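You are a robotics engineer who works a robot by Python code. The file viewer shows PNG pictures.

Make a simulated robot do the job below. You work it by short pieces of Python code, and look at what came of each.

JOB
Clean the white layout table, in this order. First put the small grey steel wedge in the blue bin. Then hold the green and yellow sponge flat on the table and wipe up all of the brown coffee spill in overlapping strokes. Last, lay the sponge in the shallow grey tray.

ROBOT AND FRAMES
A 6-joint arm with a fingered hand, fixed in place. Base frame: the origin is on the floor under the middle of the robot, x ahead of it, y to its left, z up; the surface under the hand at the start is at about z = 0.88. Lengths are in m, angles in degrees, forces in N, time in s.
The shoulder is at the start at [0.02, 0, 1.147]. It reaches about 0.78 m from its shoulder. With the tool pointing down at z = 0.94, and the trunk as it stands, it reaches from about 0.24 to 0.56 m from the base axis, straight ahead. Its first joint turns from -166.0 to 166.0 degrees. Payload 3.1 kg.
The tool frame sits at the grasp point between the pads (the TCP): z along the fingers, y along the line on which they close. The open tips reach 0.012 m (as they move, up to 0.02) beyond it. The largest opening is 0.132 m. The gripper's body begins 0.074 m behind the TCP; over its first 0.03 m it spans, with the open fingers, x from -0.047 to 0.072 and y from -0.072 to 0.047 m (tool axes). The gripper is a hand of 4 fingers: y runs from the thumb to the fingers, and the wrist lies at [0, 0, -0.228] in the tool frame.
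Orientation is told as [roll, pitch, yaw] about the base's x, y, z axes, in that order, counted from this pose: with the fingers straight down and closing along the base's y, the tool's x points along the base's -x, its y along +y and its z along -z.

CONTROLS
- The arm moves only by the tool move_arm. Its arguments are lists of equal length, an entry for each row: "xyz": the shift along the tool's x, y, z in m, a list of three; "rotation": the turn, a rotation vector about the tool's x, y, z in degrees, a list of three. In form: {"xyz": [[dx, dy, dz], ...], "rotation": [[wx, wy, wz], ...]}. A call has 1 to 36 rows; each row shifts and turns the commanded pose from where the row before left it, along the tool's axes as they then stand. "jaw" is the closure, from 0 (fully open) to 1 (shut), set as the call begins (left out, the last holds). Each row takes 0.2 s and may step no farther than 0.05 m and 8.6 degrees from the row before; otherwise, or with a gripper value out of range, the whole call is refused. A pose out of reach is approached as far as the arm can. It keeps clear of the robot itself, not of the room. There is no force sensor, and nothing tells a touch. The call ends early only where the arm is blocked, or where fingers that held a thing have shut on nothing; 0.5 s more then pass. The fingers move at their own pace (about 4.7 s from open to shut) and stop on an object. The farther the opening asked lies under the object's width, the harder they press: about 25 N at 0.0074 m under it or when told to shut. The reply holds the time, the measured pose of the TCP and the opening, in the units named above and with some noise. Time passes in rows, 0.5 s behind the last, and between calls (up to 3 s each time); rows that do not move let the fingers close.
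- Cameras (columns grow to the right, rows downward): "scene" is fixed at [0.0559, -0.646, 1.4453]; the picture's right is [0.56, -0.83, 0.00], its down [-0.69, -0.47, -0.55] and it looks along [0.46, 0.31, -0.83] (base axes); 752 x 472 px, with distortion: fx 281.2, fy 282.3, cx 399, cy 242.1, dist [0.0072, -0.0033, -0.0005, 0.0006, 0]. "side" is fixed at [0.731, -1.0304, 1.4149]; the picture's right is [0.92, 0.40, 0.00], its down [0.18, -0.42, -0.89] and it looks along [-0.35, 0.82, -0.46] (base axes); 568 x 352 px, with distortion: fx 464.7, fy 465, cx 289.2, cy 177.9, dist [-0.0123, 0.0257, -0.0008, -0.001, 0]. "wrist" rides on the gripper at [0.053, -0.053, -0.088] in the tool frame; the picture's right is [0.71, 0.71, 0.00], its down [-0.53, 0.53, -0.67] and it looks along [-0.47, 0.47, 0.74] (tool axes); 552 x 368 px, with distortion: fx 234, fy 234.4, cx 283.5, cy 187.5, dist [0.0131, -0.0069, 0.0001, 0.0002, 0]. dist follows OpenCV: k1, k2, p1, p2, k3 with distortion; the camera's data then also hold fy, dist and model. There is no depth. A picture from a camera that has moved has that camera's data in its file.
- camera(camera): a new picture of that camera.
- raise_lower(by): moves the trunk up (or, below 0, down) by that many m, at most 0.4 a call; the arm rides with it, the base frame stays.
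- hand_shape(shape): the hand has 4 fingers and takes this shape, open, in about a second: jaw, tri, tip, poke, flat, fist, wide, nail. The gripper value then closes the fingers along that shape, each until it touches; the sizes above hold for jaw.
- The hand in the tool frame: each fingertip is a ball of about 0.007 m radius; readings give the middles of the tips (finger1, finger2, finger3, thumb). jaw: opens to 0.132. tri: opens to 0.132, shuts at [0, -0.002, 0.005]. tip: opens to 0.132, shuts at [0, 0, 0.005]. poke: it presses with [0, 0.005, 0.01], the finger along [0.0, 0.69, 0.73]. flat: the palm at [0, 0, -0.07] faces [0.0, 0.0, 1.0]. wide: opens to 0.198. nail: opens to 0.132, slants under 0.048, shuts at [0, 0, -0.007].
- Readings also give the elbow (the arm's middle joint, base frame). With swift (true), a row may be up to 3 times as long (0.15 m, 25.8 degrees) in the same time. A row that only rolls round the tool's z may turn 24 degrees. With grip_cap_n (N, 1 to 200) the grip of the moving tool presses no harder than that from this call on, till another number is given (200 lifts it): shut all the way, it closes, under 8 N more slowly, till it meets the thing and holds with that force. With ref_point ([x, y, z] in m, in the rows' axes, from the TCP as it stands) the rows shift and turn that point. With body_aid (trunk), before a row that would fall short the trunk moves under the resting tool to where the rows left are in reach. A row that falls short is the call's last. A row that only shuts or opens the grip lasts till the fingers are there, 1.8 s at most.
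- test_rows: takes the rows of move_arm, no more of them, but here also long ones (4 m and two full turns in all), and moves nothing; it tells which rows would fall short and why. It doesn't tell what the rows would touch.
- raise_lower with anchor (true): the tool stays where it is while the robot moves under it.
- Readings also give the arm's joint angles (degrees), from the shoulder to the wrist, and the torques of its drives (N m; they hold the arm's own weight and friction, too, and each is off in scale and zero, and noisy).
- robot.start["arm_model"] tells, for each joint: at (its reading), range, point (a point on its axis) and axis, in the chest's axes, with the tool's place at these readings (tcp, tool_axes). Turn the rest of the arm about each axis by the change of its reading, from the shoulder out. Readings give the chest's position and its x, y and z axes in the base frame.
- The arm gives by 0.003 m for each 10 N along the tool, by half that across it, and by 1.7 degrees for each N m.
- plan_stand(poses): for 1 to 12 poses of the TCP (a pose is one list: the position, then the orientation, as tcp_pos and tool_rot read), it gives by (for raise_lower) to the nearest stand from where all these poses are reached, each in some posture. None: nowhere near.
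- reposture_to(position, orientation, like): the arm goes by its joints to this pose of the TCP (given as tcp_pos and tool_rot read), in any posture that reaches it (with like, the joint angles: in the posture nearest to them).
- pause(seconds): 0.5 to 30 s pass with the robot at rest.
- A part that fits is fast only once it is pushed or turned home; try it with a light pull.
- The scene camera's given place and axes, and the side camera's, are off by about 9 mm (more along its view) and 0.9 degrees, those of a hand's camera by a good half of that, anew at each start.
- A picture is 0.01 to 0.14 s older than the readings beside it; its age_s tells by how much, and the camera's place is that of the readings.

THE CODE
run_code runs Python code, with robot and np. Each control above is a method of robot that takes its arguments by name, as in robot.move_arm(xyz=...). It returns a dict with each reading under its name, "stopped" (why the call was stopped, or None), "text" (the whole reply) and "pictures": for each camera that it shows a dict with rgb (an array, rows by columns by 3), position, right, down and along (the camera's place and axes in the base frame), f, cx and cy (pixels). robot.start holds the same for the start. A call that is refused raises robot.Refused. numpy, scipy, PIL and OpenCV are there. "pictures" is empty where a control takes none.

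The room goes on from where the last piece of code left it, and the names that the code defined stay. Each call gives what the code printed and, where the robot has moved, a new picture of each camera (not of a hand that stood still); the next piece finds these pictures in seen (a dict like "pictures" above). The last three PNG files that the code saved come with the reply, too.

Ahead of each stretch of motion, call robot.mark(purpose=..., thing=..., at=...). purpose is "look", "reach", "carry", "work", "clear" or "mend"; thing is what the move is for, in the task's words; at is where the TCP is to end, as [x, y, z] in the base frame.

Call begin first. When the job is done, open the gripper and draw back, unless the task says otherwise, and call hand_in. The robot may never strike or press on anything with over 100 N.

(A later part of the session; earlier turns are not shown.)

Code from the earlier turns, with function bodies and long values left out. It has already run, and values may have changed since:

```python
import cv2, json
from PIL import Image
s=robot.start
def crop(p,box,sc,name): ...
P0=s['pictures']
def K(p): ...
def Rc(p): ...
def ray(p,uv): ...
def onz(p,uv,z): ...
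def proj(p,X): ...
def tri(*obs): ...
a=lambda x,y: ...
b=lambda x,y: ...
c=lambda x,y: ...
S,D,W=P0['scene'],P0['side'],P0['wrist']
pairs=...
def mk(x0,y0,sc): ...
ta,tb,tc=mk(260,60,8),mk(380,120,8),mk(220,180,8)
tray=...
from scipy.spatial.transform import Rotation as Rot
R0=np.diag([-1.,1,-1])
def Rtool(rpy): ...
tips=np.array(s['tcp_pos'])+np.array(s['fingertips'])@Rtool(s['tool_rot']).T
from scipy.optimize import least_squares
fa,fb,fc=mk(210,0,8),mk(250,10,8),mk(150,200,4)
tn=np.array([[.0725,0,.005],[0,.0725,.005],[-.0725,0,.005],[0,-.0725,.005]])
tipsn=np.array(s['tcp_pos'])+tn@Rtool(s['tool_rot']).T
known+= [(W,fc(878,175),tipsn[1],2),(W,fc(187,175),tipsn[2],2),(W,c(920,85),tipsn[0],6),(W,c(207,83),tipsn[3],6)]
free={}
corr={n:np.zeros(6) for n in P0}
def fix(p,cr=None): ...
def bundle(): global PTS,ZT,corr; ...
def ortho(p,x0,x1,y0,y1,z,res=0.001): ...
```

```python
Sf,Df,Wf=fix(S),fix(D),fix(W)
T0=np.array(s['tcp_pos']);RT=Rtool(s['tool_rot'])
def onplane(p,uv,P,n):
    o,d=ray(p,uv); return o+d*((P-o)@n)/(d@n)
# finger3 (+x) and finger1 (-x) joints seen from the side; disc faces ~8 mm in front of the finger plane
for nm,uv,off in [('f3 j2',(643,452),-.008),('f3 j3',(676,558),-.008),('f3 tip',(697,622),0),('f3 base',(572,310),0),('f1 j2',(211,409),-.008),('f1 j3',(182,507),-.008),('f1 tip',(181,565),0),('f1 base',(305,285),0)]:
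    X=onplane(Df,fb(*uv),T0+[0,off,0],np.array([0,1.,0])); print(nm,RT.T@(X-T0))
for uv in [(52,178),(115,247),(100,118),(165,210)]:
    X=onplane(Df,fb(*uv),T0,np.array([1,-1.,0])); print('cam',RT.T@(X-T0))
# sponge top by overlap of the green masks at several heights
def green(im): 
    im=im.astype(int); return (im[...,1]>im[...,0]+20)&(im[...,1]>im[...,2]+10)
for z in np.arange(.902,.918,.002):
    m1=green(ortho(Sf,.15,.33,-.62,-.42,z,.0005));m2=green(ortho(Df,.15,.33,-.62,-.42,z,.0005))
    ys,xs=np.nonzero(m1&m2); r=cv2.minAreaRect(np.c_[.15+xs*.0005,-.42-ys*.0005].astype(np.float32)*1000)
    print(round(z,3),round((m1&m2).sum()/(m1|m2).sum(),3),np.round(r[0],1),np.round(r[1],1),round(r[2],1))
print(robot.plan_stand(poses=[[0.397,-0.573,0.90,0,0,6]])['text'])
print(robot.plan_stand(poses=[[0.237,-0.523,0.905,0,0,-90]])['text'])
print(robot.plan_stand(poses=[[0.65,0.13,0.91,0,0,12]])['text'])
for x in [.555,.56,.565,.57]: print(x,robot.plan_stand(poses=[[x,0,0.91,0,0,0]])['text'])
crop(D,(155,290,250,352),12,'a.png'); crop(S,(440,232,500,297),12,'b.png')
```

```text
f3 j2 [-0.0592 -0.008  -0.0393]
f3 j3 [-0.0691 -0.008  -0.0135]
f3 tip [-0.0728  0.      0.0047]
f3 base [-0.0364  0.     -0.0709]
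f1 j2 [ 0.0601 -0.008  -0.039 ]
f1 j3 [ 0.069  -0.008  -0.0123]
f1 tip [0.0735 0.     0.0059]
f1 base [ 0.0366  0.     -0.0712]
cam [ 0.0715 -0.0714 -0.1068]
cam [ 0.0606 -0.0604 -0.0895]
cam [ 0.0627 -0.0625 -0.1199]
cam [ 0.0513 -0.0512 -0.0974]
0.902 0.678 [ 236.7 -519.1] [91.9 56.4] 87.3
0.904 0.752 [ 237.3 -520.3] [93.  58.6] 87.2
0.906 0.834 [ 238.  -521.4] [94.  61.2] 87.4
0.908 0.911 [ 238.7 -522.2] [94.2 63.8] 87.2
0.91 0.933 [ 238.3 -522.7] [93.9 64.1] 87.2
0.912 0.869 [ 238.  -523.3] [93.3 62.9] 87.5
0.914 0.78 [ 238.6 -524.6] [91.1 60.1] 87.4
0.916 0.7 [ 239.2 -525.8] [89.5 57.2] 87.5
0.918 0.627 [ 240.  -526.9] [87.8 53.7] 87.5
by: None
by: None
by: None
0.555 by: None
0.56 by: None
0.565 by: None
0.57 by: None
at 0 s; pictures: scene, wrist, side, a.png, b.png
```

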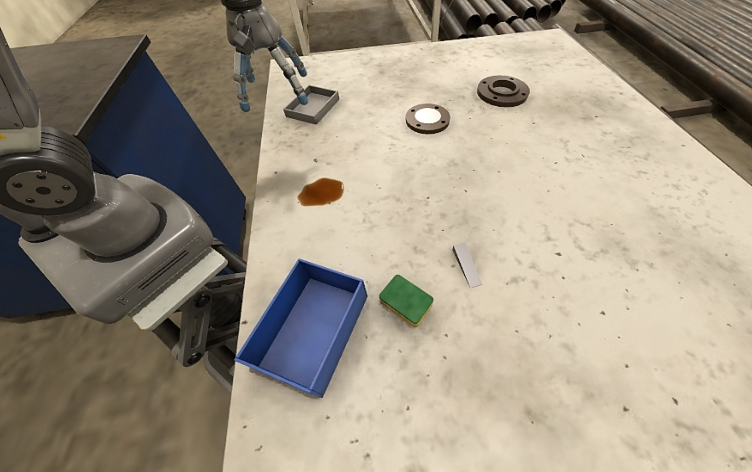

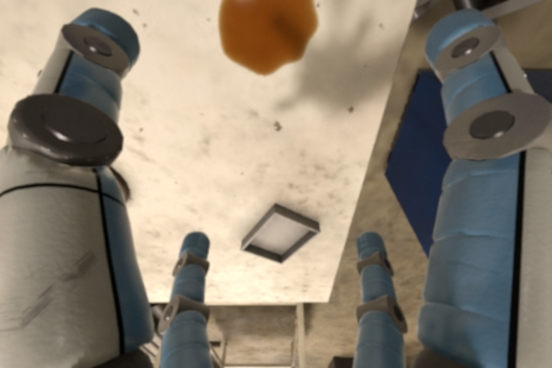

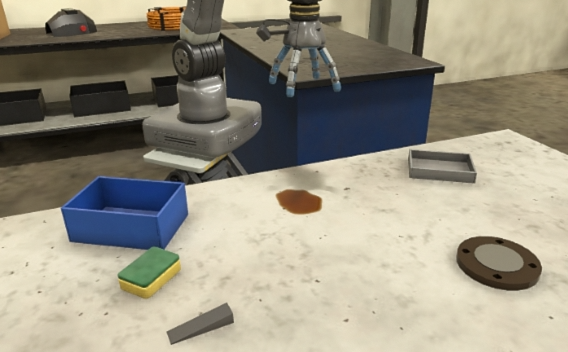

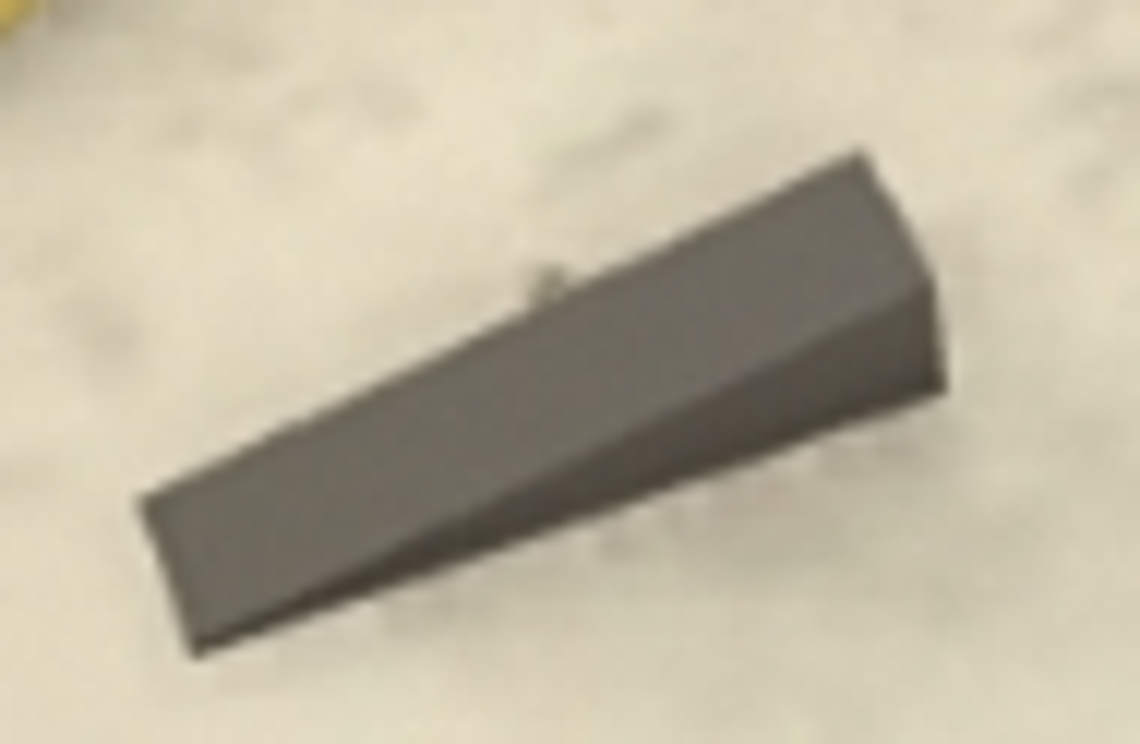

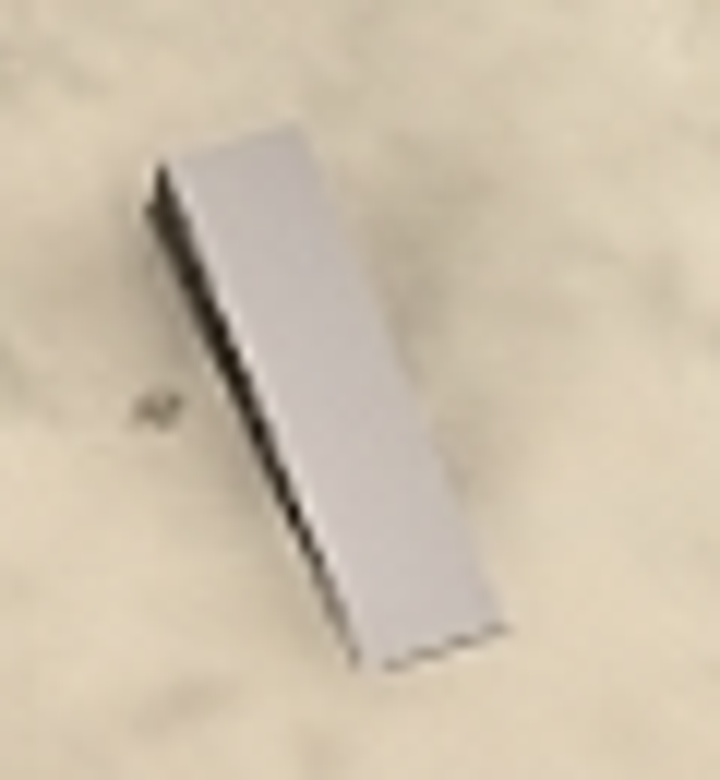

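```python
from scipy.spatial.transform import Slerp
wa,wb=mk(155,290,12),mk(440,232,12)
free['wTopL']=([(S,wb(161,160)),(D,wa(861,146))],False); free['wTopR']=([(S,wb(298,122)),(D,wa(934,281))],False)
free['wTipL']=([(S,wb(366,674)),(D,wa(137,499))],False); free['wTipR']=([(S,wb(509,623)),(D,wa(190,646))],False)
free['speck7']=([(S,tuple(proj(Sf,[.457,-.062,ZT])[0])),(D,tuple(proj(Df,[.458,-.0635,ZT])[0])),(W,tuple(proj(Wf,[.458,-.061,ZT])[0]))],True)
bundle(); Sf,Df,Wf=fix(S),fix(D),fix(W)
for k in ['wTopL','wTopR','wTipL','wTipR']: print(k,PTS[k])
print(onz(Df,wa(946,392),ZT),onz(Df,wa(194,661),ZT))
am=s['arm_model']
def fk(q,chest):
    T=np.eye(4)
    for i in range(7):
        ax=np.array(am['axis'][i]); 
        if not ax.any(): continue
        R=Rot.from_rotvec(ax/np.linalg.norm(ax)*np.radians(q[i]-am['at'][i])).as_matrix(); p=np.array(am['point'][i])
        M=np.eye(4);M[:3,:3]=R;M[:3,3]=p-R@p;T=T@M
    return chest+T[:3,:3]@am['tcp']+T[:3,3], T[:3,:3]@np.array(am['tool_axes']).T
def ik(P,R,q0,chest=np.array([0,0,1.146])):
    def r(q):
        p,Rr=fk(q,chest); return np.r_[(p-P)*1000,Rot.from_matrix(Rr@R.T).as_rotvec(degrees=True)*3,(q-q0)*0.003]
    o=least_squares(r,np.array(q0,float)); return o.x,np.linalg.norm(o.fun[:6])
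def rows_of(P,R,poses):
    xyz=[];rot=[]
    for p,r in poses:
        xyz.append((R.T@(p-P)).tolist()); rot.append(Rot.from_matrix(R.T@r).as_rotvec(degrees=True).tolist()); P,R=p,r
    return xyz,rot
def az(a): return np.array([np.cos(np.radians(a)),np.sin(np.radians(a)),0])
def ori(yaw,tilt=0,taz=0):
    # tool z leans from straight down toward azimuth taz
    return Rot.from_rotvec(az(taz-90)*np.radians(tilt)).as_matrix()@Rtool([0,0,yaw])
def rpy(R): return Rot.from_matrix(R@R0).as_euler('xyz',degrees=True)
cmdP,cmdR=T0.copy(),Rtool([0,0,0])
def test(poses):
    x,r=rows_of(cmdP,cmdR,poses); return robot.test_rows(xyz=x,rotation=r)['text']
print(ori(0,30,0)[:,2])
for x in [.55,.555,.56,.565,.57]: print(x,test([(np.array([x,0,.91]),ori(0))]))
```

```text
rms 0.43475427896347635 max 2.395099990917629 ZT 0.8805773333035368 +- 0.0021180966968225305
{'scene': array([-0.0072,  0.0011,  0.0095,  0.0026,  0.0077, -0.012 ]), 'side': array([ 0.0002, -0.0059,  0.0036,  0.0009,  0.0071, -0.0002]), 'wrist': array([ 0.0013, -0.0008,  0.0147, -0.0034, -0.0023,  0.0005])}
wTopL [ 0.4047 -0.5408  0.9005]
wTopR [ 0.4263 -0.5587  0.9003]
wTipL [ 0.3413 -0.618   0.8823]
wTipR [ 0.3632 -0.6355  0.8831]
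[ 0.4264 -0.5585  0.8806] [ 0.3633 -0.6357  0.8806]
[ 0.5    0.    -0.866]
0.55 every row is in reach
fingertips at the last pose, as now bent (base frame): [[0.478, -0.001, 0.906], [0.55, 0.071, 0.906], [0.622, -0.001, 0.906], [0.55, -0.074, 0.906]]
0.555 every row is in reach
fingertips at the last pose, as now bent (base frame): [[0.483, -0.001, 0.906], [0.555, 0.071, 0.906], [0.627, -0.001, 0.906], [0.555, -0.074, 0.906]]
0.56 every row is in reach
fingertips at the last pose, as now bent (base frame): [[0.488, -0.001, 0.906], [0.56, 0.071, 0.906], [0.632, -0.001, 0.906], [0.56, -0.074, 0.906]]
0.565 every row is in reach
fingertips at the last pose, as now bent (base frame): [[0.493, -0.001, 0.906], [0.565, 0.071, 0.906], [0.637, -0.001, 0.906], [0.565, -0.074, 0.906]]
0.57 every row is in reach
fingertips at the last pose, as now bent (base frame): [[0.498, -0.001, 0.906], [0.57, 0.071, 0.906], [0.642, -0.001, 0.906], [0.57, -0.074, 0.906]]
at 0 s; pictures: scene, wrist, side
```

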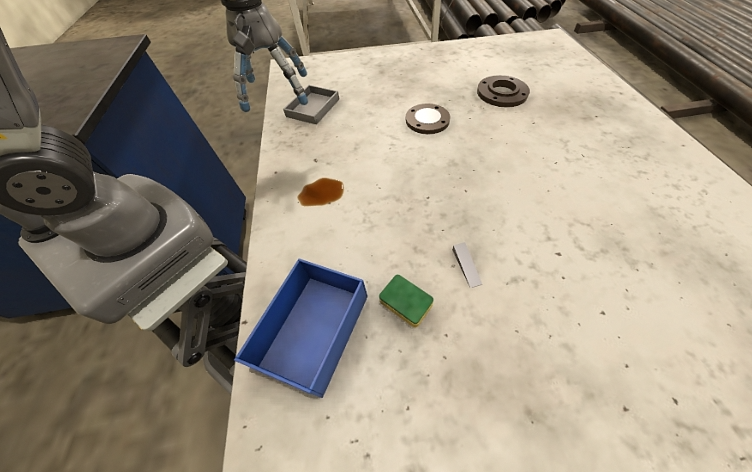

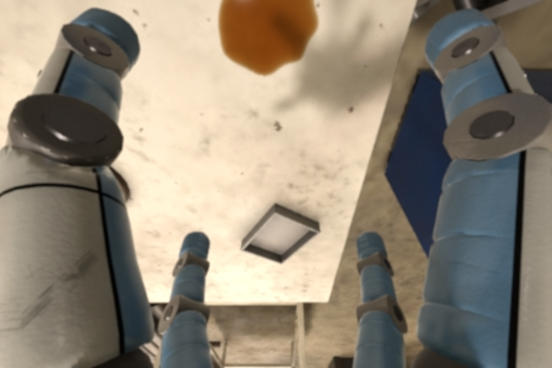

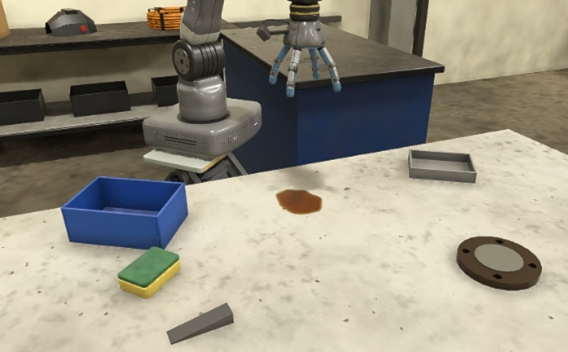

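```python
E0,E1=PTS['wTopR'],PTS['wTipR']; eu=(E1-E0)/np.linalg.norm(E1-E0)
FD=np.array([[1,0,0],[0,1,0],[-1,0,0],[0,-1,0.]])
def finger(r):
    base=np.array([.033,-.078]); pts=np.array([[.033,-.078],[.0596,-.039],[.069,-.013],[.073,.005]])-base
    L=np.linalg.norm(pts[-1]); d=np.arcsin((r-.033)/L)-np.arctan2(*pts[-1])
    return base+pts@np.array([[np.cos(d),-np.sin(d)],[np.sin(d),np.cos(d)]])
def fpts(i,r,n=40):
    f=finger(r); t=np.linspace(0,3,3*n+1); rr=np.interp(t,range(4),f[:,0]); zz=np.interp(t,range(4),f[:,1])
    return rr[:,None]*FD[i]+zz[:,None]*[0,0,1]
print(finger(.033))
def edge_d(P,R,i,r):
    X=P+fpts(i,r)@R.T; sv=(X-E0)@eu; v=X-E0-sv[:,None]*eu; d=np.linalg.norm(v,axis=1); k=d.argmin()
    return d[k],sv[k],v[k]/d[k],np.linalg.norm(X[k]-X[-1]),X[-1]
def solve(r,shz,h_thick,reach=.543,clr=.002):
    def f(x):
        P=x[:3];R=ori(*x[3:]); A=edge_d(P,R,1,r); B=edge_d(P,R,0,r)
        w=P-R[:,2]*.228
        return np.array([A[0]-.007-clr,B[0]-.007-clr,(A[1]+B[1])/2-.039,A[4][2]-ZT-.007-h_thick,B[4][2]-ZT-.010,np.linalg.norm(w-[.019,0,shz])-reach])*1000
    o=least_squares(f,[.43,-.6,.92,0,55,-45],diff_step=1e-4,x_scale=[.01,.01,.01,5,5,5]); x=o.x;P=x[:3];R=ori(*x[3:])
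    print('r',r,'shz',shz,'h',h_thick,x,round(o.cost,3)); print('  ',edge_d(P,R,1,r)[1:]);print('  ',edge_d(P,R,0,r)[1:]); print('  ',ik(P,R,[60,80,0,35,0,30,-150],np.array([0,0,shz])))
    return P,R
for shz in [1.146,1.08]:
    for h in [.003,.006,.009]: solve(.032,shz,h)
```

```text
[[ 0.033  -0.078 ]
 [ 0.04   -0.0313]
 [ 0.0372 -0.0038]
 [ 0.033   0.0141]]
r 0.032 shz 1.146 h 0.003 [  0.4151  -0.6144   0.9178 -15.6258  62.2206 -59.6733] 1.043
   (np.float64(0.010205405182017156), array([ 0.1512, -0.3329,  0.9308]), np.float64(0.04116409266581732), array([ 0.4361, -0.6047,  0.8915]))
   (np.float64(0.06793892503322155), array([ 0.1509, -0.3326,  0.9309]), np.float64(0.01912479346293698), array([ 0.3968, -0.6272,  0.8909]))
   (array([  56.2097,   87.8258,    0.    ,   30.7346,   76.5909,   -3.1763,
       -209.0531]), np.float64(0.02231578432197061))
r 0.032 shz 1.146 h 0.006 [  0.4172  -0.6147   0.9186 -13.0454  64.1295 -53.8335] 0.0
   (np.float64(0.010963887312858724), array([ 0.1803, -0.3539,  0.9177]), np.float64(0.03978408884214898), array([ 0.4388, -0.6033,  0.8936]))
   (np.float64(0.06703742086869963), array([ 0.1733, -0.3488,  0.921 ]), np.float64(0.023245828120331668), array([ 0.4016, -0.6288,  0.8906]))
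   (array([ 58.3068,  88.179 ,   0.    ,  31.3316, -48.3532,  -5.348 ,
       -84.5656]), np.float64(0.008851713466748205))
r 0.032 shz 1.146 h 0.009 [  0.4172  -0.6117   0.9199  -8.93    66.1357 -46.3699] 0.15
   (np.float64(0.01190046109056653), array([ 0.1141, -0.3056,  0.9453]), np.float64(0.03495553747262367), array([ 0.439 , -0.5979,  0.8964]))
   (np.float64(0.06612327348803781), array([ 0.1053, -0.2991,  0.9484]), np.float64(0.025309533776820194), array([ 0.4049, -0.6271,  0.891 ]))
   (array([  61.0821,  105.9294,   -0.    ,   -3.1583,   49.305 ,   17.8033,
       -181.4684]), np.float64(0.0013417220686564573))
r 0.032 shz 1.08 h 0.003 [  0.4159  -0.6121   0.9172 -12.4523  55.3489 -57.4523] 0.0
   (np.float64(0.01126194394472625), array([ 0.2778, -0.4217,  0.8631]), np.float64(0.03426596744584931), array([ 0.4343, -0.5989,  0.8906]))
   (np.float64(0.0667380560552739), array([ 0.2041, -0.3707,  0.906 ]), np.float64(0.015673225577397885), array([ 0.3962, -0.6233,  0.8906]))
   (array([  56.8694,   77.9418,   -0.    ,   31.5602,   -1.967 ,   15.1697,
       -132.8166]), np.float64(0.000343264601082889))
r 0.032 shz 1.08 h 0.006 [  0.4161  -0.6091   0.9187  -7.6373  55.6067 -48.0295] 0.0
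   (np.float64(0.012505624304110483), array([ 0.2918, -0.4311,  0.8538]), np.float64(0.02737472419952391), array([ 0.4342, -0.5928,  0.8936]))
   (np.float64(0.06549437569588963), array([ 0.2202, -0.3821,  0.8975]), np.float64(0.016595180023127192), array([ 0.3993, -0.6214,  0.8906]))
   (array([  59.9366,   77.8518,   -0.    ,   31.6143,   32.7473,   18.279 ,
       -168.6449]), np.float64(0.0010606701768359774))
r 0.032 shz 1.08 h 0.009 [  0.4164  -0.6076   0.92    -3.4065  59.7076 -39.5739] 0.0
   (np.float64(0.012842828092014785), array([ 0.23  , -0.3889,  0.8921]), np.float64(0.02462144847485628), array([ 0.4349, -0.5894,  0.8966]))
   (np.float64(0.06515717190798499), array([ 0.2445, -0.3989,  0.8838]), np.float64(0.019810878324799282), array([ 0.4037, -0.6216,  0.8906]))
   (array([  62.9676,   79.1578,   -0.    ,   31.6296,   60.8767,   23.0698,
       -197.3322]), np.float64(0.002324819118613143))
at 0 s; pictures: none, as the robot has not moved
```

```python
def solve(r,shz,h_thick,h_thin=.0025,reach=.543,clr=.002,sm=.040):
    def f(x):
        P=x[:3];R=ori(*x[3:]); A=edge_d(P,R,1,r); B=edge_d(P,R,0,r)
        w=P-R[:,2]*.228
        return np.array([A[0]-.007-clr,B[0]-.007-clr,(A[1]+B[1])/2-sm,A[4][2]-ZT-.007-h_thick,B[4][2]-ZT-.007-h_thin,np.linalg.norm(w-[.019,0,shz])-reach])*1000
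    o=least_squares(f,[.416,-.61,.918,-10,53,-53],diff_step=1e-3,x_scale=[.01,.01,.01,5,5,5]); x=o.x;P=x[:3];R=ori(*x[3:])
    print('r',r,'shz',shz,'h',h_thick,x,round(o.cost,3)); print('  ',edge_d(P,R,1,r)[1:]);print('  ',edge_d(P,R,0,r)[1:]); print('  ',ik(P,R,[60,80,0,35,0,30,-150],np.array([0,0,shz])))
    return x
xr=solve(.030,1.056,.004)
def ease(n): t=np.arange(1,n+1)/n; return t*t*(3-2*t)*0.7+0.3*t
def seg(P,R,P2,R2,n,ref=np.zeros(3),arc=0,e=True):
    sl=Slerp([0,1],Rot.from_matrix([R,R2])); A=P+R@ref;B=P2+R2@ref; out=[]
    for t in (ease(n) if e else np.arange(1,n+1)/n):
        t=min(t,1);r=sl(t).as_matrix(); out.append((A+(B-A)*t-r@ref+[0,0,arc*np.sin(np.pi*t)],r))
    return out
WR=np.array([0,0,-.228])
def check(P,R,poses,q,chz):
    x,r=rows_of(P,R,poses); print('rows',len(x),'max step',np.linalg.norm(x,axis=1).max(),np.linalg.norm(r,axis=1).max())
    for p,r in poses:
        q,e=ik(p,r,np.array(q),np.array([0,0,chz])); print(p,np.round(q).astype(int),round(e,1),round(np.linalg.norm(p+r@WR-[.019,0,chz]),4))
Ppre,Rr=xr[:3]+[0,0,.03],ori(*xr[3:])
Pl=cmdP-[0,0,.09]
path=seg(Pl,cmdR,Ppre,Rr,16,WR)
check(Pl,cmdR,path,s['joint angles'],1.056)
```

```text
r 0.03 shz 1.056 h 0.004 [  0.4158  -0.6118   0.9163  -9.9045  55.1528 -52.4354] 0.0
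   (np.float64(0.013802452644445557), array([ 0.2438, -0.3985,  0.8842]), np.float64(0.03219767072320601), array([ 0.4333, -0.5983,  0.8916]))
   (np.float64(0.06619754733460102), array([ 0.1985, -0.3668,  0.9089]), np.float64(0.017978111691721147), array([ 0.3991, -0.6233,  0.8901]))
   (array([  58.5856,   75.4013,   -0.    ,   31.638 ,   15.854 ,   18.639 ,
       -151.1623]), np.float64(0.00030545973348962435))
rows 16 max step 0.04235771411889089 4.703032887570803
[ 0.3731 -0.1466  1.0576] [  22   16    0   87   -1   76 -112] 0.0 0.4422
[ 0.3763 -0.1668  1.0492] [  24   17    0   88   -2   72 -113] 0.0 0.44
[ 0.3803 -0.1931  1.0388] [  27   18    0   88   -3   68 -115] 0.0 0.4381
[ 0.385  -0.2244  1.0272] [  30   20    0   89   -4   62 -117] 0.0 0.4372
[ 0.39   -0.2598  1.0151] [  33   22    0   88   -5   56 -119] 0.0 0.4379
[ 0.3952 -0.2982  1.0032] [  36   25    0   87   -5   50 -121] 0.0 0.4408
[ 0.4001 -0.3383  0.992 ] [  40   29    0   86   -5   43 -123] 0.0 0.4462
[ 0.4045 -0.3792  0.9818] [  43   33    0   83   -5   37 -125] 0.0 0.4541
[ 0.4083 -0.4197  0.973 ] [  46   37    0   79   -4   32 -128] 0.0 0.4643
[ 0.4114 -0.4588  0.9656] [  49   42    0   74   -2   27 -131] 0.0 0.4763
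[ 0.4136 -0.4954  0.9596] [  52   47    0   68    1   23 -135] 0.0 0.4895
[ 0.4151 -0.5287  0.9549] [  54   53    0   62    4   21 -139] 0.0 0.5031
[ 0.4158 -0.5577  0.9514] [  55   58    0   54    8   19 -143] 0.0 0.5161
[ 0.416  -0.5818  0.9489] [  57   63    0   46   11   19 -147] 0.0 0.5277
[ 0.416  -0.6001  0.9472] [  58   68    0   38   13   20 -148] 0.0 0.5371
[ 0.4158 -0.6118  0.9463] [  59   72    0   31   14   22 -149] 0.0 0.5433
at 0 s; pictures: none, as the robot has not moved
```

```python
last=None
def go(poses,**kw):
    global cmdP,cmdR,last
    x,r=rows_of(cmdP,cmdR,poses)
    last=robot.move_arm(xyz=x,rotation=r,**kw)
    cmdP,cmdR=poses[-1][0].copy(),poses[-1][1].copy()
    print(last['text']); print('stopped',last['stopped'],'| cmd',cmdP,rpy(cmdR),'err',np.array(last['tcp_pos'])-cmdP)
    return last
robot.mark(purpose='reach',thing='small grey steel wedge',at=Ppre.tolist())
r=robot.raise_lower(by=-0.09); print(r['text'])
cmdP=cmdP-[0,0,.09]
if np.linalg.norm(np.array(r['tcp_pos'])-cmdP)<.004:
    go(path,jaw=0.65)
```

```text
clock: 1.7
tcp_pos: [0.372, -0.1338, 1.0651]
tool_rot: [-0.1, 0.1, 0.0]
finger_gap: 0.1318
shape: jaw
fingertips: [[0.0723, 0.0003, 0.0047], [0.0007, 0.0717, 0.0047], [-0.0721, 0.0002, 0.0056], [0.0004, -0.0732, 0.0045]]
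joint angles: [20.9, 15.1, 0.0, 86.3, -0.1, 78.6, -110.9]
joint torques: [0.31, -7.08, 0.83, -4.01, -0.05, 0.05, 0.01]
elbow: [0.1165, -0.0369, 1.3137]
trunk travel left (down, up): [-0.182, 0.204]
chest position: [0.0006, 0.0012, 1.0568]
chest axes: [[1.0, 0.0, -0.0009], [0.0, 1.0, -0.0004], [0.0009, 0.0004, 1.0]]
clock: 6.0
tcp_pos: [0.4162, -0.6116, 0.9494]
tool_rot: [-44.2, -37.0, 5.8]
finger_gap: 0.046
shape: jaw
fingertips: [[0.0299, -0.0005, 0.0051], [0.0, 0.0302, 0.0051], [-0.0299, -0.0002, 0.0052], [-0.0003, -0.03, 0.0049]]
joint angles: [58.7, 71.5, 0.0, 32.4, 14.2, 21.8, -149.5]
joint torques: [0.38, -14.0, 0.83, -4.94, 0.0, -0.46, 0.04]
elbow: [0.1608, -0.2332, 1.1119]
joints allow a turn about the tool's z of: [320.0, -20.0]
trunk travel left (down, up): [-0.182, 0.204]
chest position: [0.0011, -0.0013, 1.0562]
chest axes: [[1.0, 0.0, -0.0009], [0.0, 1.0, 0.0006], [0.0009, -0.0006, 1.0]]
stopped None | cmd [ 0.4158 -0.6118  0.9463] [-44.1544 -37.2122   5.6463] err [0.0004 0.0002 0.0031]
at 6 s; pictures: scene, wrist, side
```

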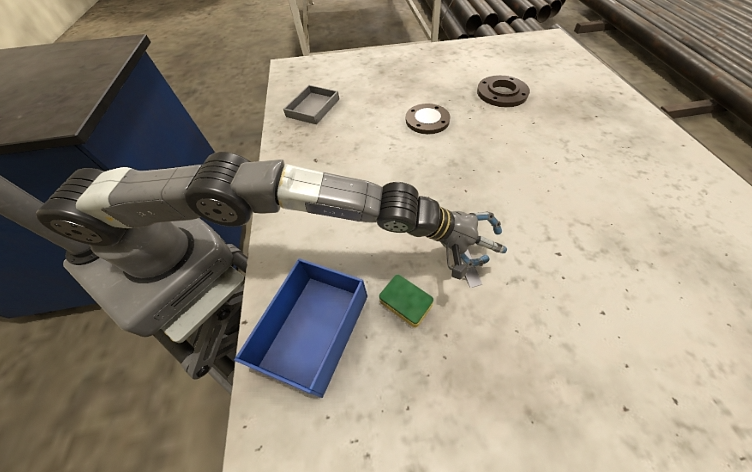

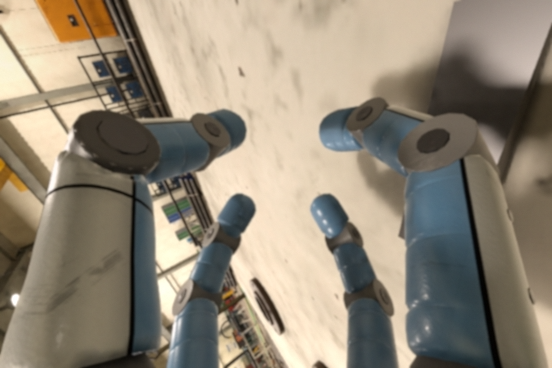

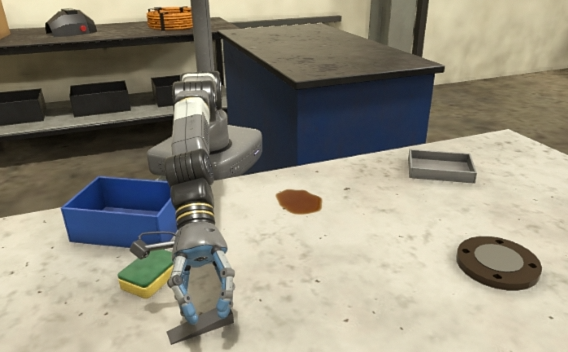

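```python
def snap():
    out={}
    for n in ['scene','side','wrist']:
        r=robot.camera(camera=n); p=r['pictures'][n]; p['name']=n; out[n]=p
    return out,r
P1,r1=snap(); print(r1['text'])
def pose(r): return np.array(r['tcp_pos']),Rtool(r['tool_rot'])
Pm,Rm=pose(r1 if 'tcp_pos' in r1 else last)
tp=Pm+np.array(last['fingertips'])@Rm.T; print(tp)
def show(p,box,sc,name,pts=()):
    im=np.array(Image.fromarray(p['rgb']).crop(box).resize(((box[2]-box[0])*sc,(box[3]-box[1])*sc),Image.BICUBIC))
    if len(pts):
        for u in (proj(fix(p),np.array(pts))-box[:2]+.5)*sc-.5:
            if np.abs(u).max()<1e4: cv2.circle(im,(int(round(u[0])),int(round(u[1]))),3,(255,0,0),-1)
    Image.fromarray(im).save(name)
pts=list(tp)+[PTS[k] for k in ['wTopL','wTopR','wTipL','wTipR']]
show(P1['scene'],(420,195,520,295),10,'a.png',pts); show(P1['side'],(125,220,255,352),8,'b.png',pts); show(P1['wrist'],(0,0,552,368),2,'c.png',pts)
```

```text
taken
[[ 0.3948 -0.6177  0.9288]
 [ 0.4292 -0.5921  0.9297]
 [ 0.4425 -0.6127  0.9645]
 [ 0.4085 -0.6374  0.9635]]
at 6 s; pictures: a.png, b.png, c.png
```

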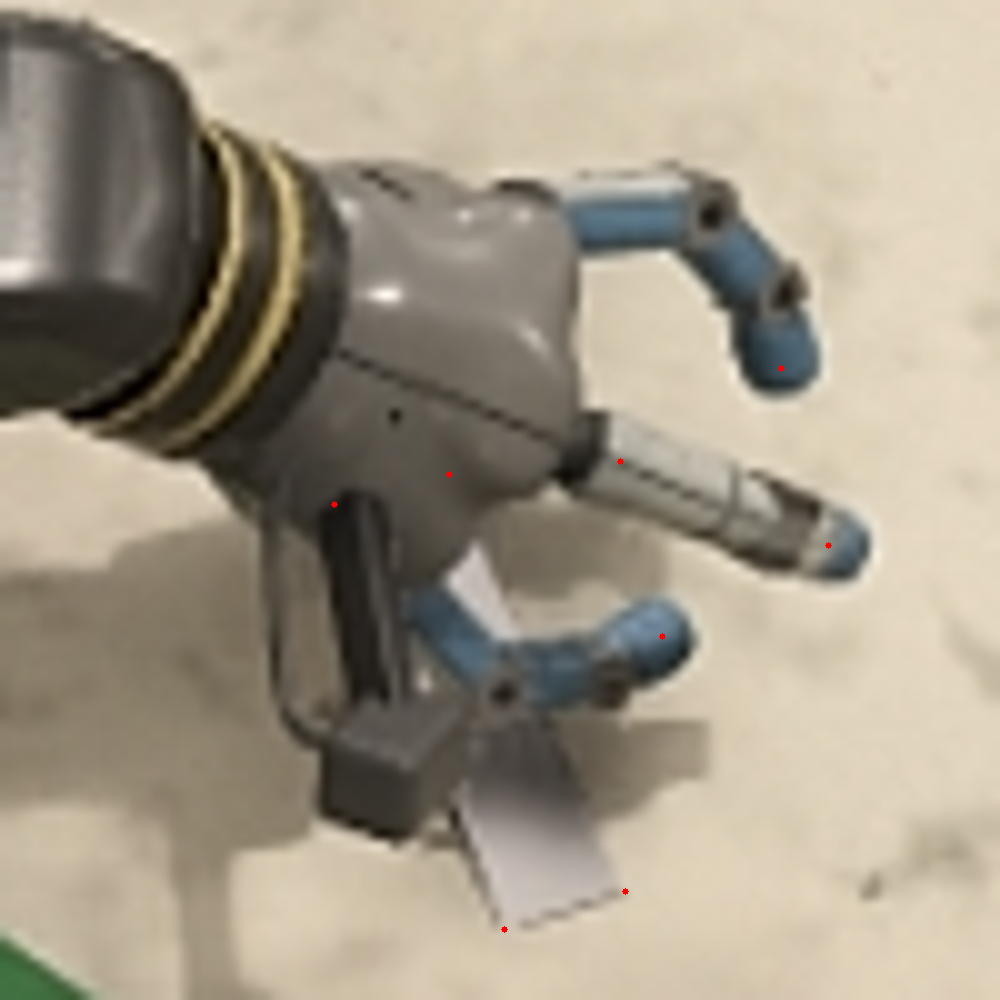

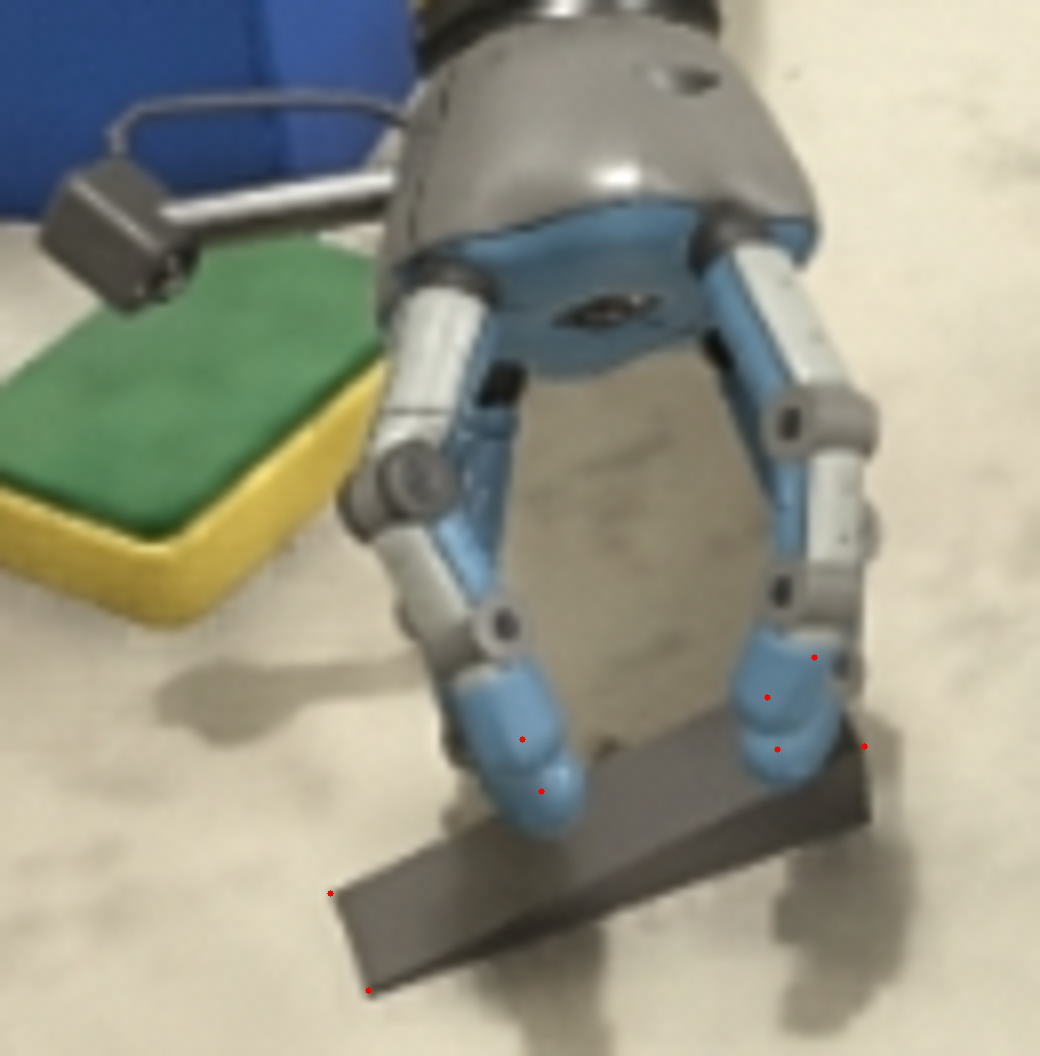

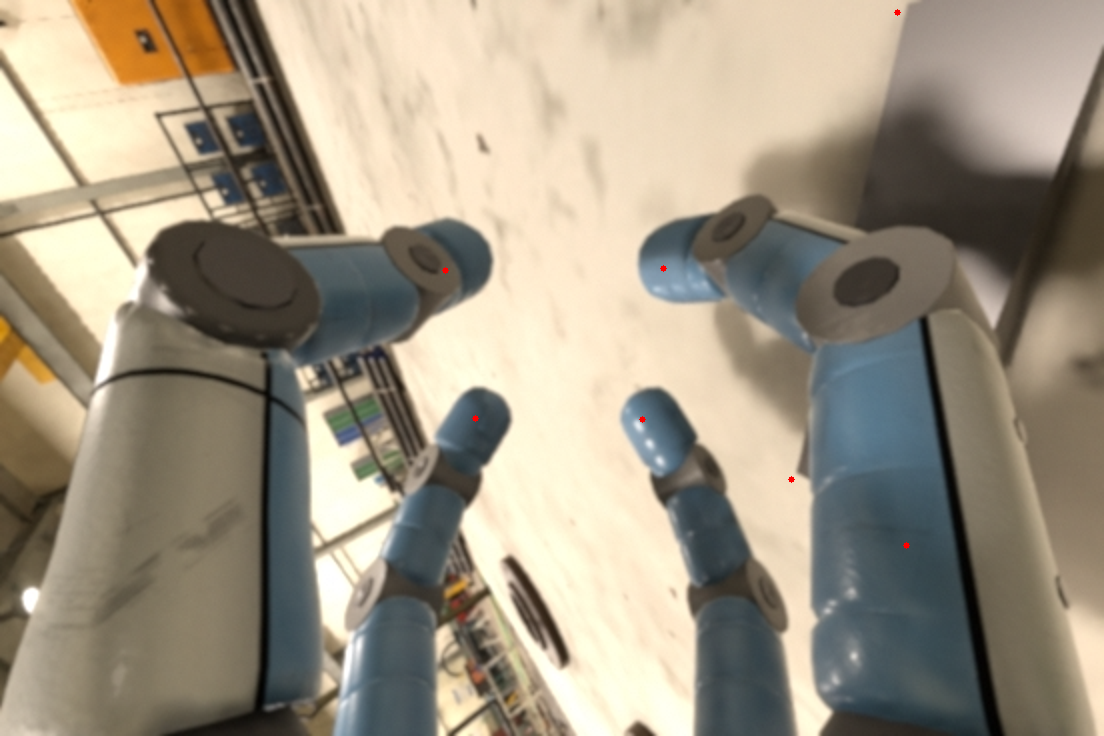

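```python
ga,gb=mk(420,195,10),mk(125,220,8)
S1,D1,W1=[fix(P1[n]) for n in ['scene','side','wrist']]
for nm,p,uv in [('f3j2',S1,ga(711,212)),('f3j3',S1,ga(786,290)),('f1j2',S1,ga(504,692)),('f1j3',S1,ga(610,690)),('w f1j2',W1,c(866,280)),('w f1j3',W1,c(728,226)),('d f3j2',D1,gb(790,424)),('d f3j3',D1,gb(781,593))]:
    X=onplane(p,uv,Pm+Rm@[0,-.008,0],Rm[:,1]); print(nm,Rm.T@(X-Pm))
for nm,uv in [('open f1j2',c(984,249)),('open f1j3',c(929,95))]:
    X=onplane(Wf,uv,T0+RT@[0,-.008,0],RT[:,1]); print(nm,RT.T@(X-T0))
print(P1['wrist']['position'], Pm+Rm@[.053,-.053,-.088], RT.T@(W['position']-T0), Rm.T@(P1['wrist']['position']-Pm))
print(fk(last['joint angles'],np.array(last['chest position']))[0])
```

```text
f3j2 [-0.0512 -0.008  -0.0377]
f3j3 [-0.0437 -0.008  -0.0106]
f1j2 [ 0.0502 -0.008  -0.037 ]
f1j3 [ 0.0431 -0.008  -0.0104]
w f1j2 [ 0.0525 -0.008  -0.0358]
w f1j3 [ 0.0443 -0.008  -0.0107]
d f3j2 [-0.052 -0.008 -0.036]
d f3j3 [-0.0443 -0.008  -0.0084]
open f1j2 [ 0.0583 -0.008  -0.0394]
open f1j3 [ 0.0675 -0.008  -0.0142]
[ 0.311  -0.599   0.9967] [ 0.3118 -0.5987  0.9974] [ 0.0523 -0.0532 -0.0875] [ 0.0541 -0.0531 -0.0878]
[ 0.4158 -0.6124  0.9496]
at 6 s; pictures: none, as the robot has not moved
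```

```python
MC=np.array([.053,-.053,-.088]); al=np.array([-.4717,.4717,.745]); al/=np.linalg.norm(al); rt=np.array([1,1,0])/np.sqrt(2); MR=np.array([rt,np.cross(al,rt),al])
def snap(n=8):
    out={}
    for nm in ['scene','side','wrist']:
        ps=[robot.camera(camera=nm)['pictures'][nm] for _ in range(n if nm=='wrist' else 3)]
        p=dict(ps[-1]); p['name']=nm; p['rgb']=np.mean([q['rgb'] for q in ps],0).round().astype(np.uint8)
        if nm=='wrist':
            p['position']=np.mean([q['position'] for q in ps],0); R=Rot.from_matrix([Rc(q) for q in ps]).mean().as_matrix(); p['right'],p['down'],p['along']=R
            Rt=R.T@MR; Pt=p['position']-Rt@MC; sd=np.std([q['position'] for q in ps],0)
        out[nm]=p
    print('pose by camera data',Pt,rpy(Rt),'sd',sd,'minus cmd',Pt-cmdP)
    return out,Pt,Rt
P1,Pm,Rm=snap()
def tipsof(P,R,r): return P+(FD*r+[0,0,.005])@R.T
tp=tipsof(Pm,Rm,.030)
pts=list(tp)+[PTS[k] for k in ['wTopL','wTopR','wTipL','wTipR']]
show(P1['wrist'],(276,0,552,276),4,'c.png',pts); show(P1['wrist'],(180,80,400,260),5,'b.png',pts)
Image.fromarray(np.hstack([ortho(Sf,.3,.75,-.95,-.4,ZT),ortho(fix(P1['wrist']),.3,.75,-.95,-.4,ZT)])).resize((1400,855)).save('a.png')
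```

```text
pose by camera data [ 0.4155 -0.6115  0.9488] [-44.1206 -37.0582   5.9495] sd [0. 0. 0.] minus cmd [-0.0003  0.0004  0.0025]
at 6 s; pictures: c.png, b.png, a.png
```

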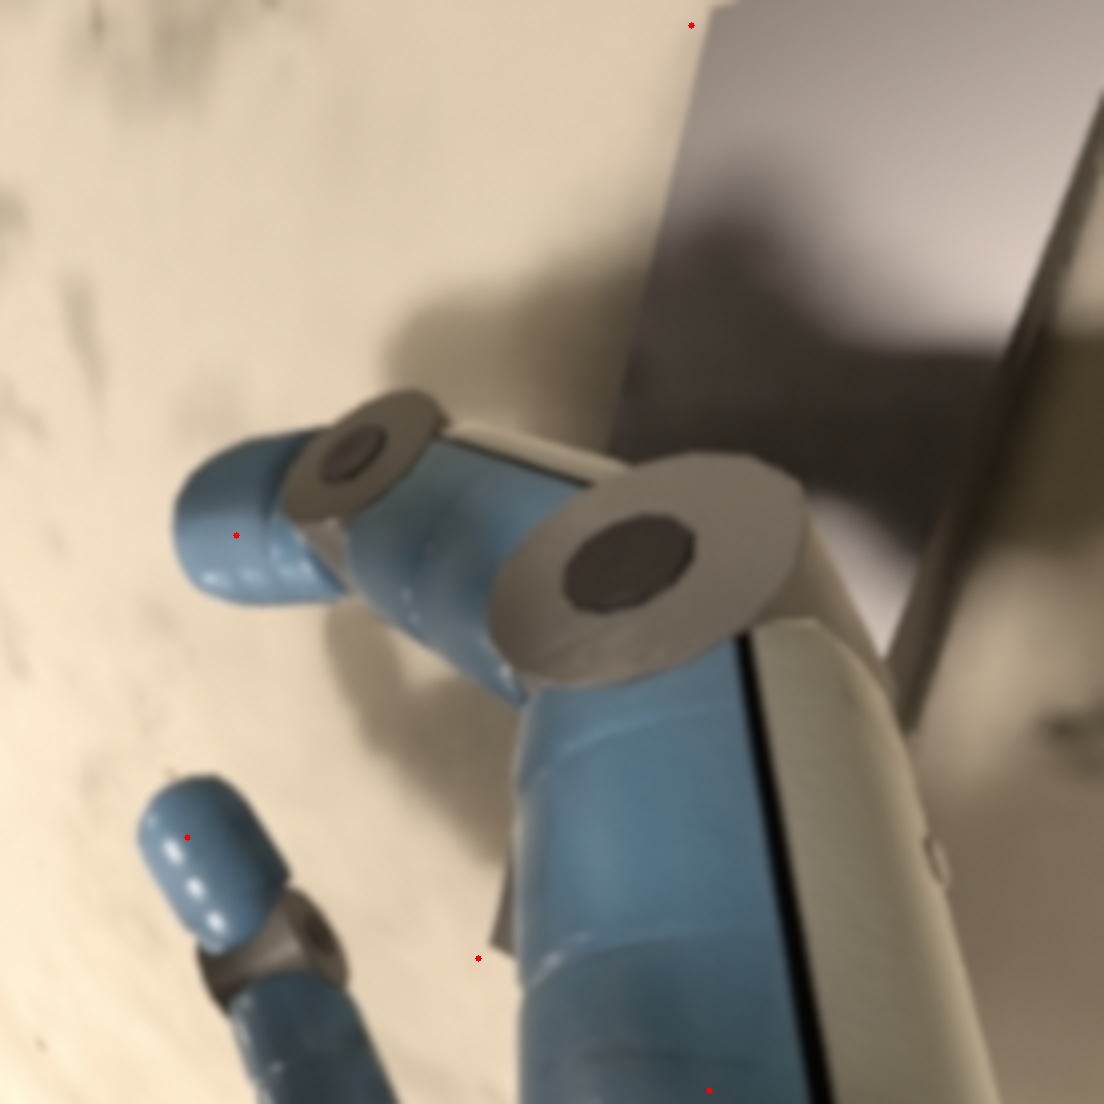

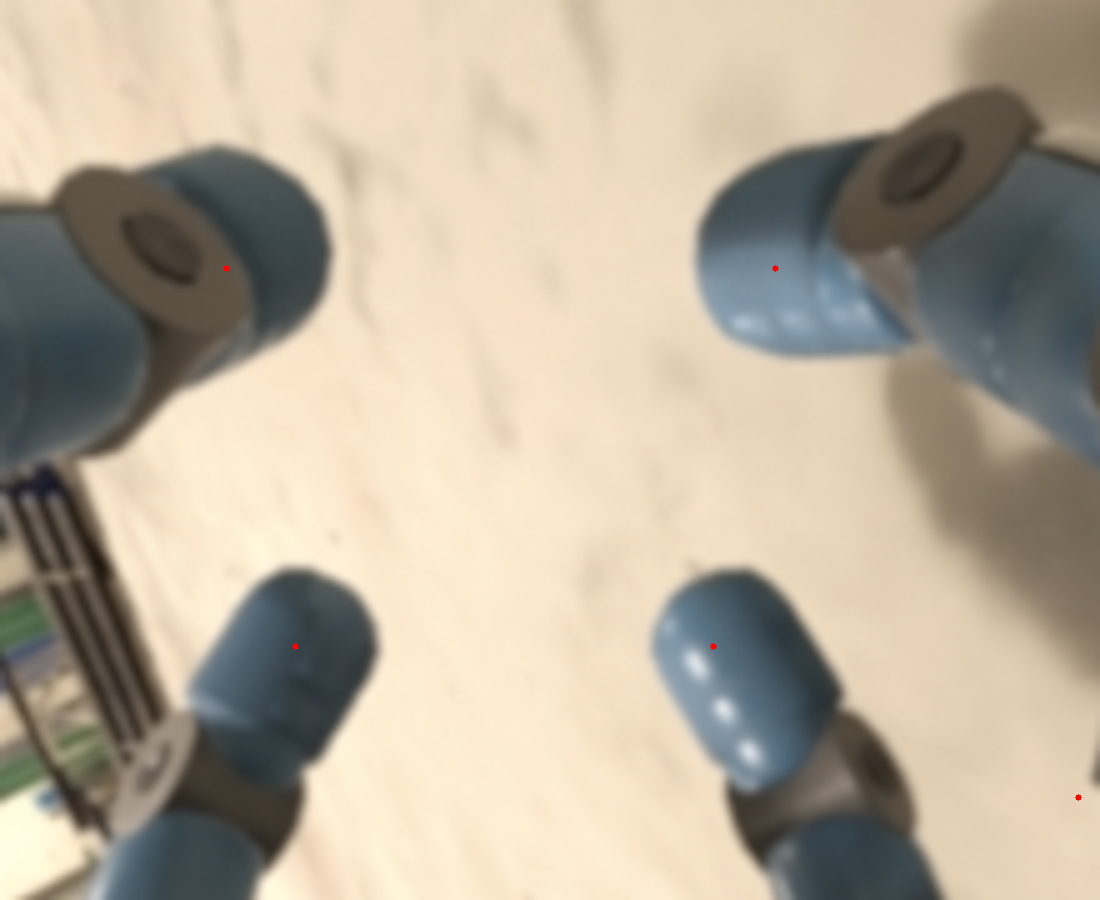

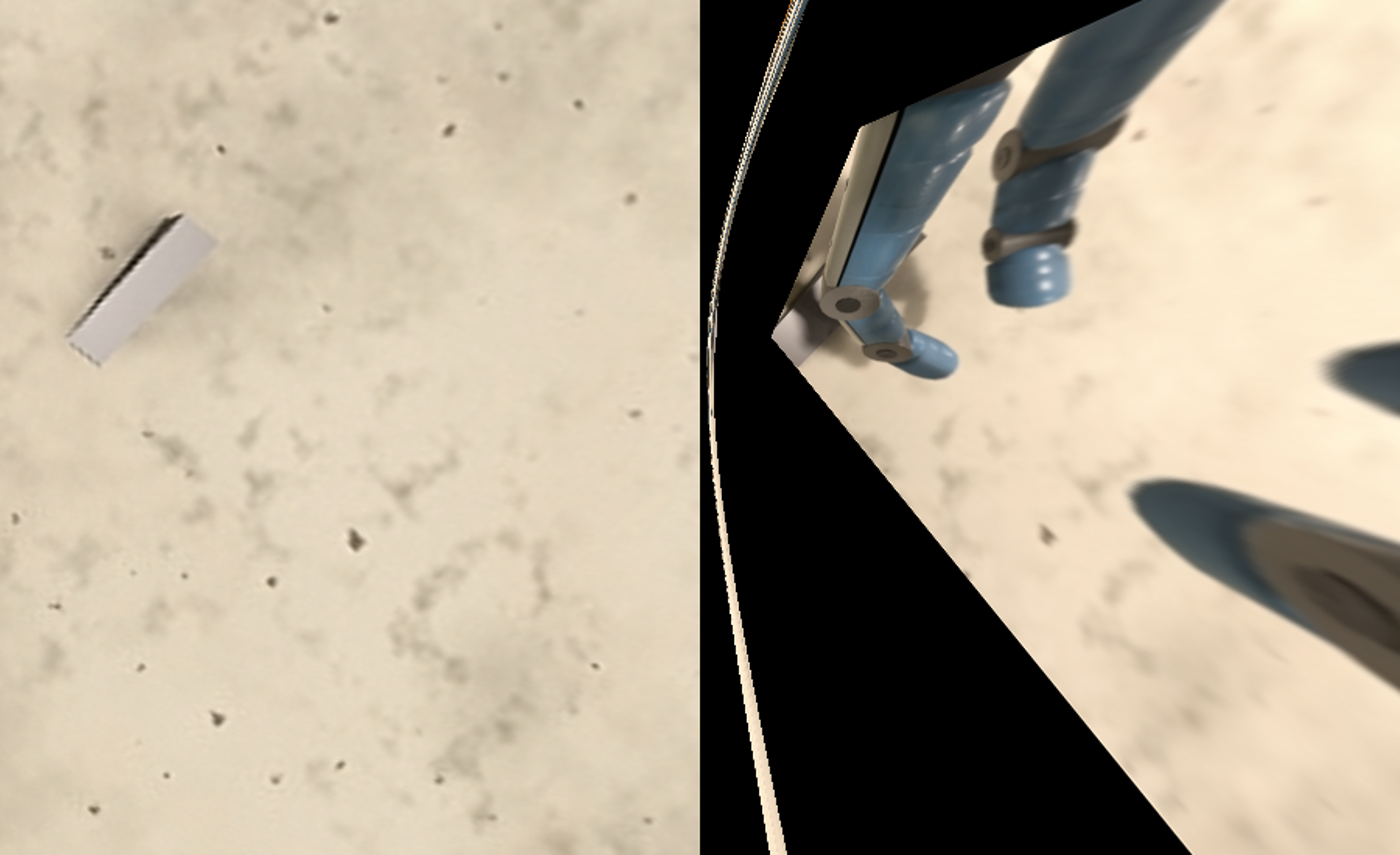

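```python
ha,hb=mk(276,0,4),mk(180,80,5); Wp=P1['wrist']
for i,uv in enumerate([(800,254),(725,640),(305,640),(226,252)]): known.append((Wp,hb(*uv),tp[i],1.5))
for i,uv in [(0,(655,635)),(2,(779,358)),(3,(833,543))]: known.append((P1['scene'],ga(*uv),tp[i],.7))
for i,uv in enumerate([(545,794),(781,748),(771,695),(522,735)]): known.append((P1['side'],gb(*uv),tp[i],.7))
free['wTopR'][0].append((Wp,ha(490,946))); free['wTipR'][0].append((Wp,ha(712,8)))
o2=lambda x,y:[.3+x/700*.45,-.4-y/855*.55,ZT]
for k,u,v in [('sp8',(355,541),(347,535)),('sp9',(448,131),(439,135)),('sp10',(402,492),(385,485))]:
    free[k]=([(S,tuple(proj(Sf,o2(*u))[0])),(Wp,tuple(proj(fix(Wp),o2(*v))[0]))],True)
bundle(); Sf,Df,Wf=fix(S),fix(D),fix(W)
for k in ['wTopL','wTopR','wTipL','wTipR']: print(k,PTS[k])
TH=(PTS['wTopL']+PTS['wTopR'])/2; TI=(PTS['wTipL']+PTS['wTipR'])/2
eu=(TI-TH)/np.linalg.norm(TI-TH); nn=np.cross([0,0,1],eu); nn/=np.linalg.norm(nn); mm=np.cross(eu,nn); print(eu,nn,mm)
TM=np.array([.015,.015,.005])  # midpoint of finger1 and finger2 tips
def ontop(skew,lat=0.0,reach=.5435):
    def f(x):
        P=x[:3];R=ori(*x[3:]); t=tipsof(P,R,.03)-TH
        return 1000*np.array([t[0]@mm-.007,t[1]@mm-.007,(t[0]+t[1])@eu/2-.039,(t[0]+t[1])@nn/2-lat,(t[1]-t[0])@nn-skew,np.linalg.norm(P+R@WR-[.02,-.001,1.056])-reach])
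    o=least_squares(f,[.416,-.61,.918,-10,53,-53],x_scale=[.01,.01,.01,5,5,5]); x=o.x;P=x[:3];R=ori(*x[3:])
    j3=P+(FD[:2]*.044+[0,0,-.010])@R.T-TH
    print(skew,x,round(o.cost,3),'j3 height',j3@mm,j3@nn,j3@eu); print('  ',ik(P,R,[60,80,0,35,0,30,-150],np.array([0,0,1.056]))[0]); return x
for sk in [0,.004,.008,.011]: ontop(sk)
```

```text
rms 0.504751069804755 max 2.496063317027449 ZT 0.8792460650697302 +- 0.0007508234946653439
{'scene': array([-0.0068,  0.002 ,  0.0099,  0.0025,  0.0091, -0.0143]), 'side': array([-0.0024, -0.0058,  0.0031,  0.0014,  0.0044, -0.0001]), 'wrist': array([ 0.0003,  0.0001,  0.0149, -0.0045, -0.0039,  0.001 ])}
wTopL [ 0.4039 -0.5407  0.8994]
wTopR [ 0.4257 -0.5591  0.8995]
wTipL [ 0.3403 -0.6178  0.8811]
wTipR [ 0.3626 -0.6356  0.8823]
[-0.6264 -0.7596 -0.1752] [ 0.7715 -0.6362  0.    ] [-0.1115 -0.1352  0.9845]
0 [  0.3948  -0.5892   0.9187   0.7108  51.3119 -31.3189] 0.0 j3 height [0.0089 0.0089] [-0.0179 -0.0179] [0.0701 0.0079]
   [  65.7132   75.0967   -0.       29.113    44.481    38.928  -182.6212]
0.004 [  0.3947  -0.5903   0.9182  -4.4504  48.4448 -35.9723] 0.0 j3 height [0.0095 0.0095] [-0.0207 -0.0148] [0.0683 0.0063]
   [  64.0966   74.2482    0.       29.0836   35.4921   37.3258 -170.6425]
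0.008 [  0.3943  -0.5913   0.9178  -9.7039  46.2771 -40.9313] 0.0 j3 height [0.0099 0.0099] [-0.0233 -0.0116] [0.0662 0.0051]
   [  62.5374   73.6406    0.       29.0511   26.7277   36.16   -158.7021]
0.011 [  0.3938  -0.5918   0.9176 -13.726   45.0324 -44.8894] 0.0 j3 height [0.01 0.01] [-0.0252 -0.009 ] [0.0645 0.0044]
   [  61.3739   73.3068   -0.       29.0246   20.1244   35.5417 -149.618 ]
at 6 s; pictures: none, as the robot has not moved
```

```python
xt=ontop(.007,.001,.541); Pt,Rt=xt[:3],ori(*xt[3:])
OFF=np.array([0,0,.0025])
robot.mark(purpose='reach',thing='small grey steel wedge',at=Pt.tolist())
p1=seg(cmdP,cmdR,Pt-OFF+[0,0,.006],Rt,3,TM,e=False)
p2=[(Pt-OFF+[0,0,.002],Rt),(Pt-OFF+[0,0,-.001],Rt)]
go(p1+p2)
P2,Pm,Rm=snap(2); tp=tipsof(Pm,Rm,.03); print((tp-TH)@mm)
pts=list(tp)+[PTS[k] for k in ['wTopL','wTopR','wTipL','wTipR']]
show(P2['scene'],(420,195,520,295),8,'a.png',pts); show(P2['side'],(125,220,255,352),7,'b.png',pts)
```

```text
0.007 [  0.3949  -0.5914   0.9181  -8.4911  47.8092 -40.0046] 0.0 j3 height [0.0095 0.0095] [-0.0217 -0.0114] [0.0667 0.0054]
   [  62.9143   72.2982    0.       32.628    31.2832   33.6462 -164.2328]
clock: 7.3
tcp_pos: [0.3942, -0.5921, 0.9191]
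tool_rot: [-30.1, -39.3, 2.5]
finger_gap: 0.0459
shape: jaw
fingertips: [[0.0287, -0.0005, 0.0049], [-0.0002, 0.0294, 0.0046], [-0.0299, -0.0002, 0.0052], [-0.0003, -0.03, 0.0049]]
joint angles: [63.2, 72.0, 0.0, 33.4, 32.2, 33.2, -165.2]
joint torques: [0.14, -11.37, 0.82, -2.86, 0.01, 0.24, -0.01]
elbow: [0.1443, -0.2412, 1.1099]
joints allow a turn about the tool's z of: [330.0, 0.0]
trunk travel left (down, up): [-0.182, 0.204]
chest position: [0.0007, -0.0011, 1.0563]
chest axes: [[1.0, 0.0, -0.0005], [0.0, 1.0, 0.0004], [0.0005, -0.0004, 1.0]]
stopped None | cmd [ 0.3949 -0.5914  0.9146] [-29.9696 -39.1712   2.3893] err [-0.0007 -0.0007  0.0045]
pose by camera data [ 0.3945 -0.593   0.918 ] [-30.1809 -39.3964   2.5756] sd [0. 0. 0.] minus cmd [-0.0005 -0.0015  0.0034]
[0.007  0.0071 0.0391 0.039 ]
at 7 s; pictures: scene, wrist, side, a.png, b.png
```

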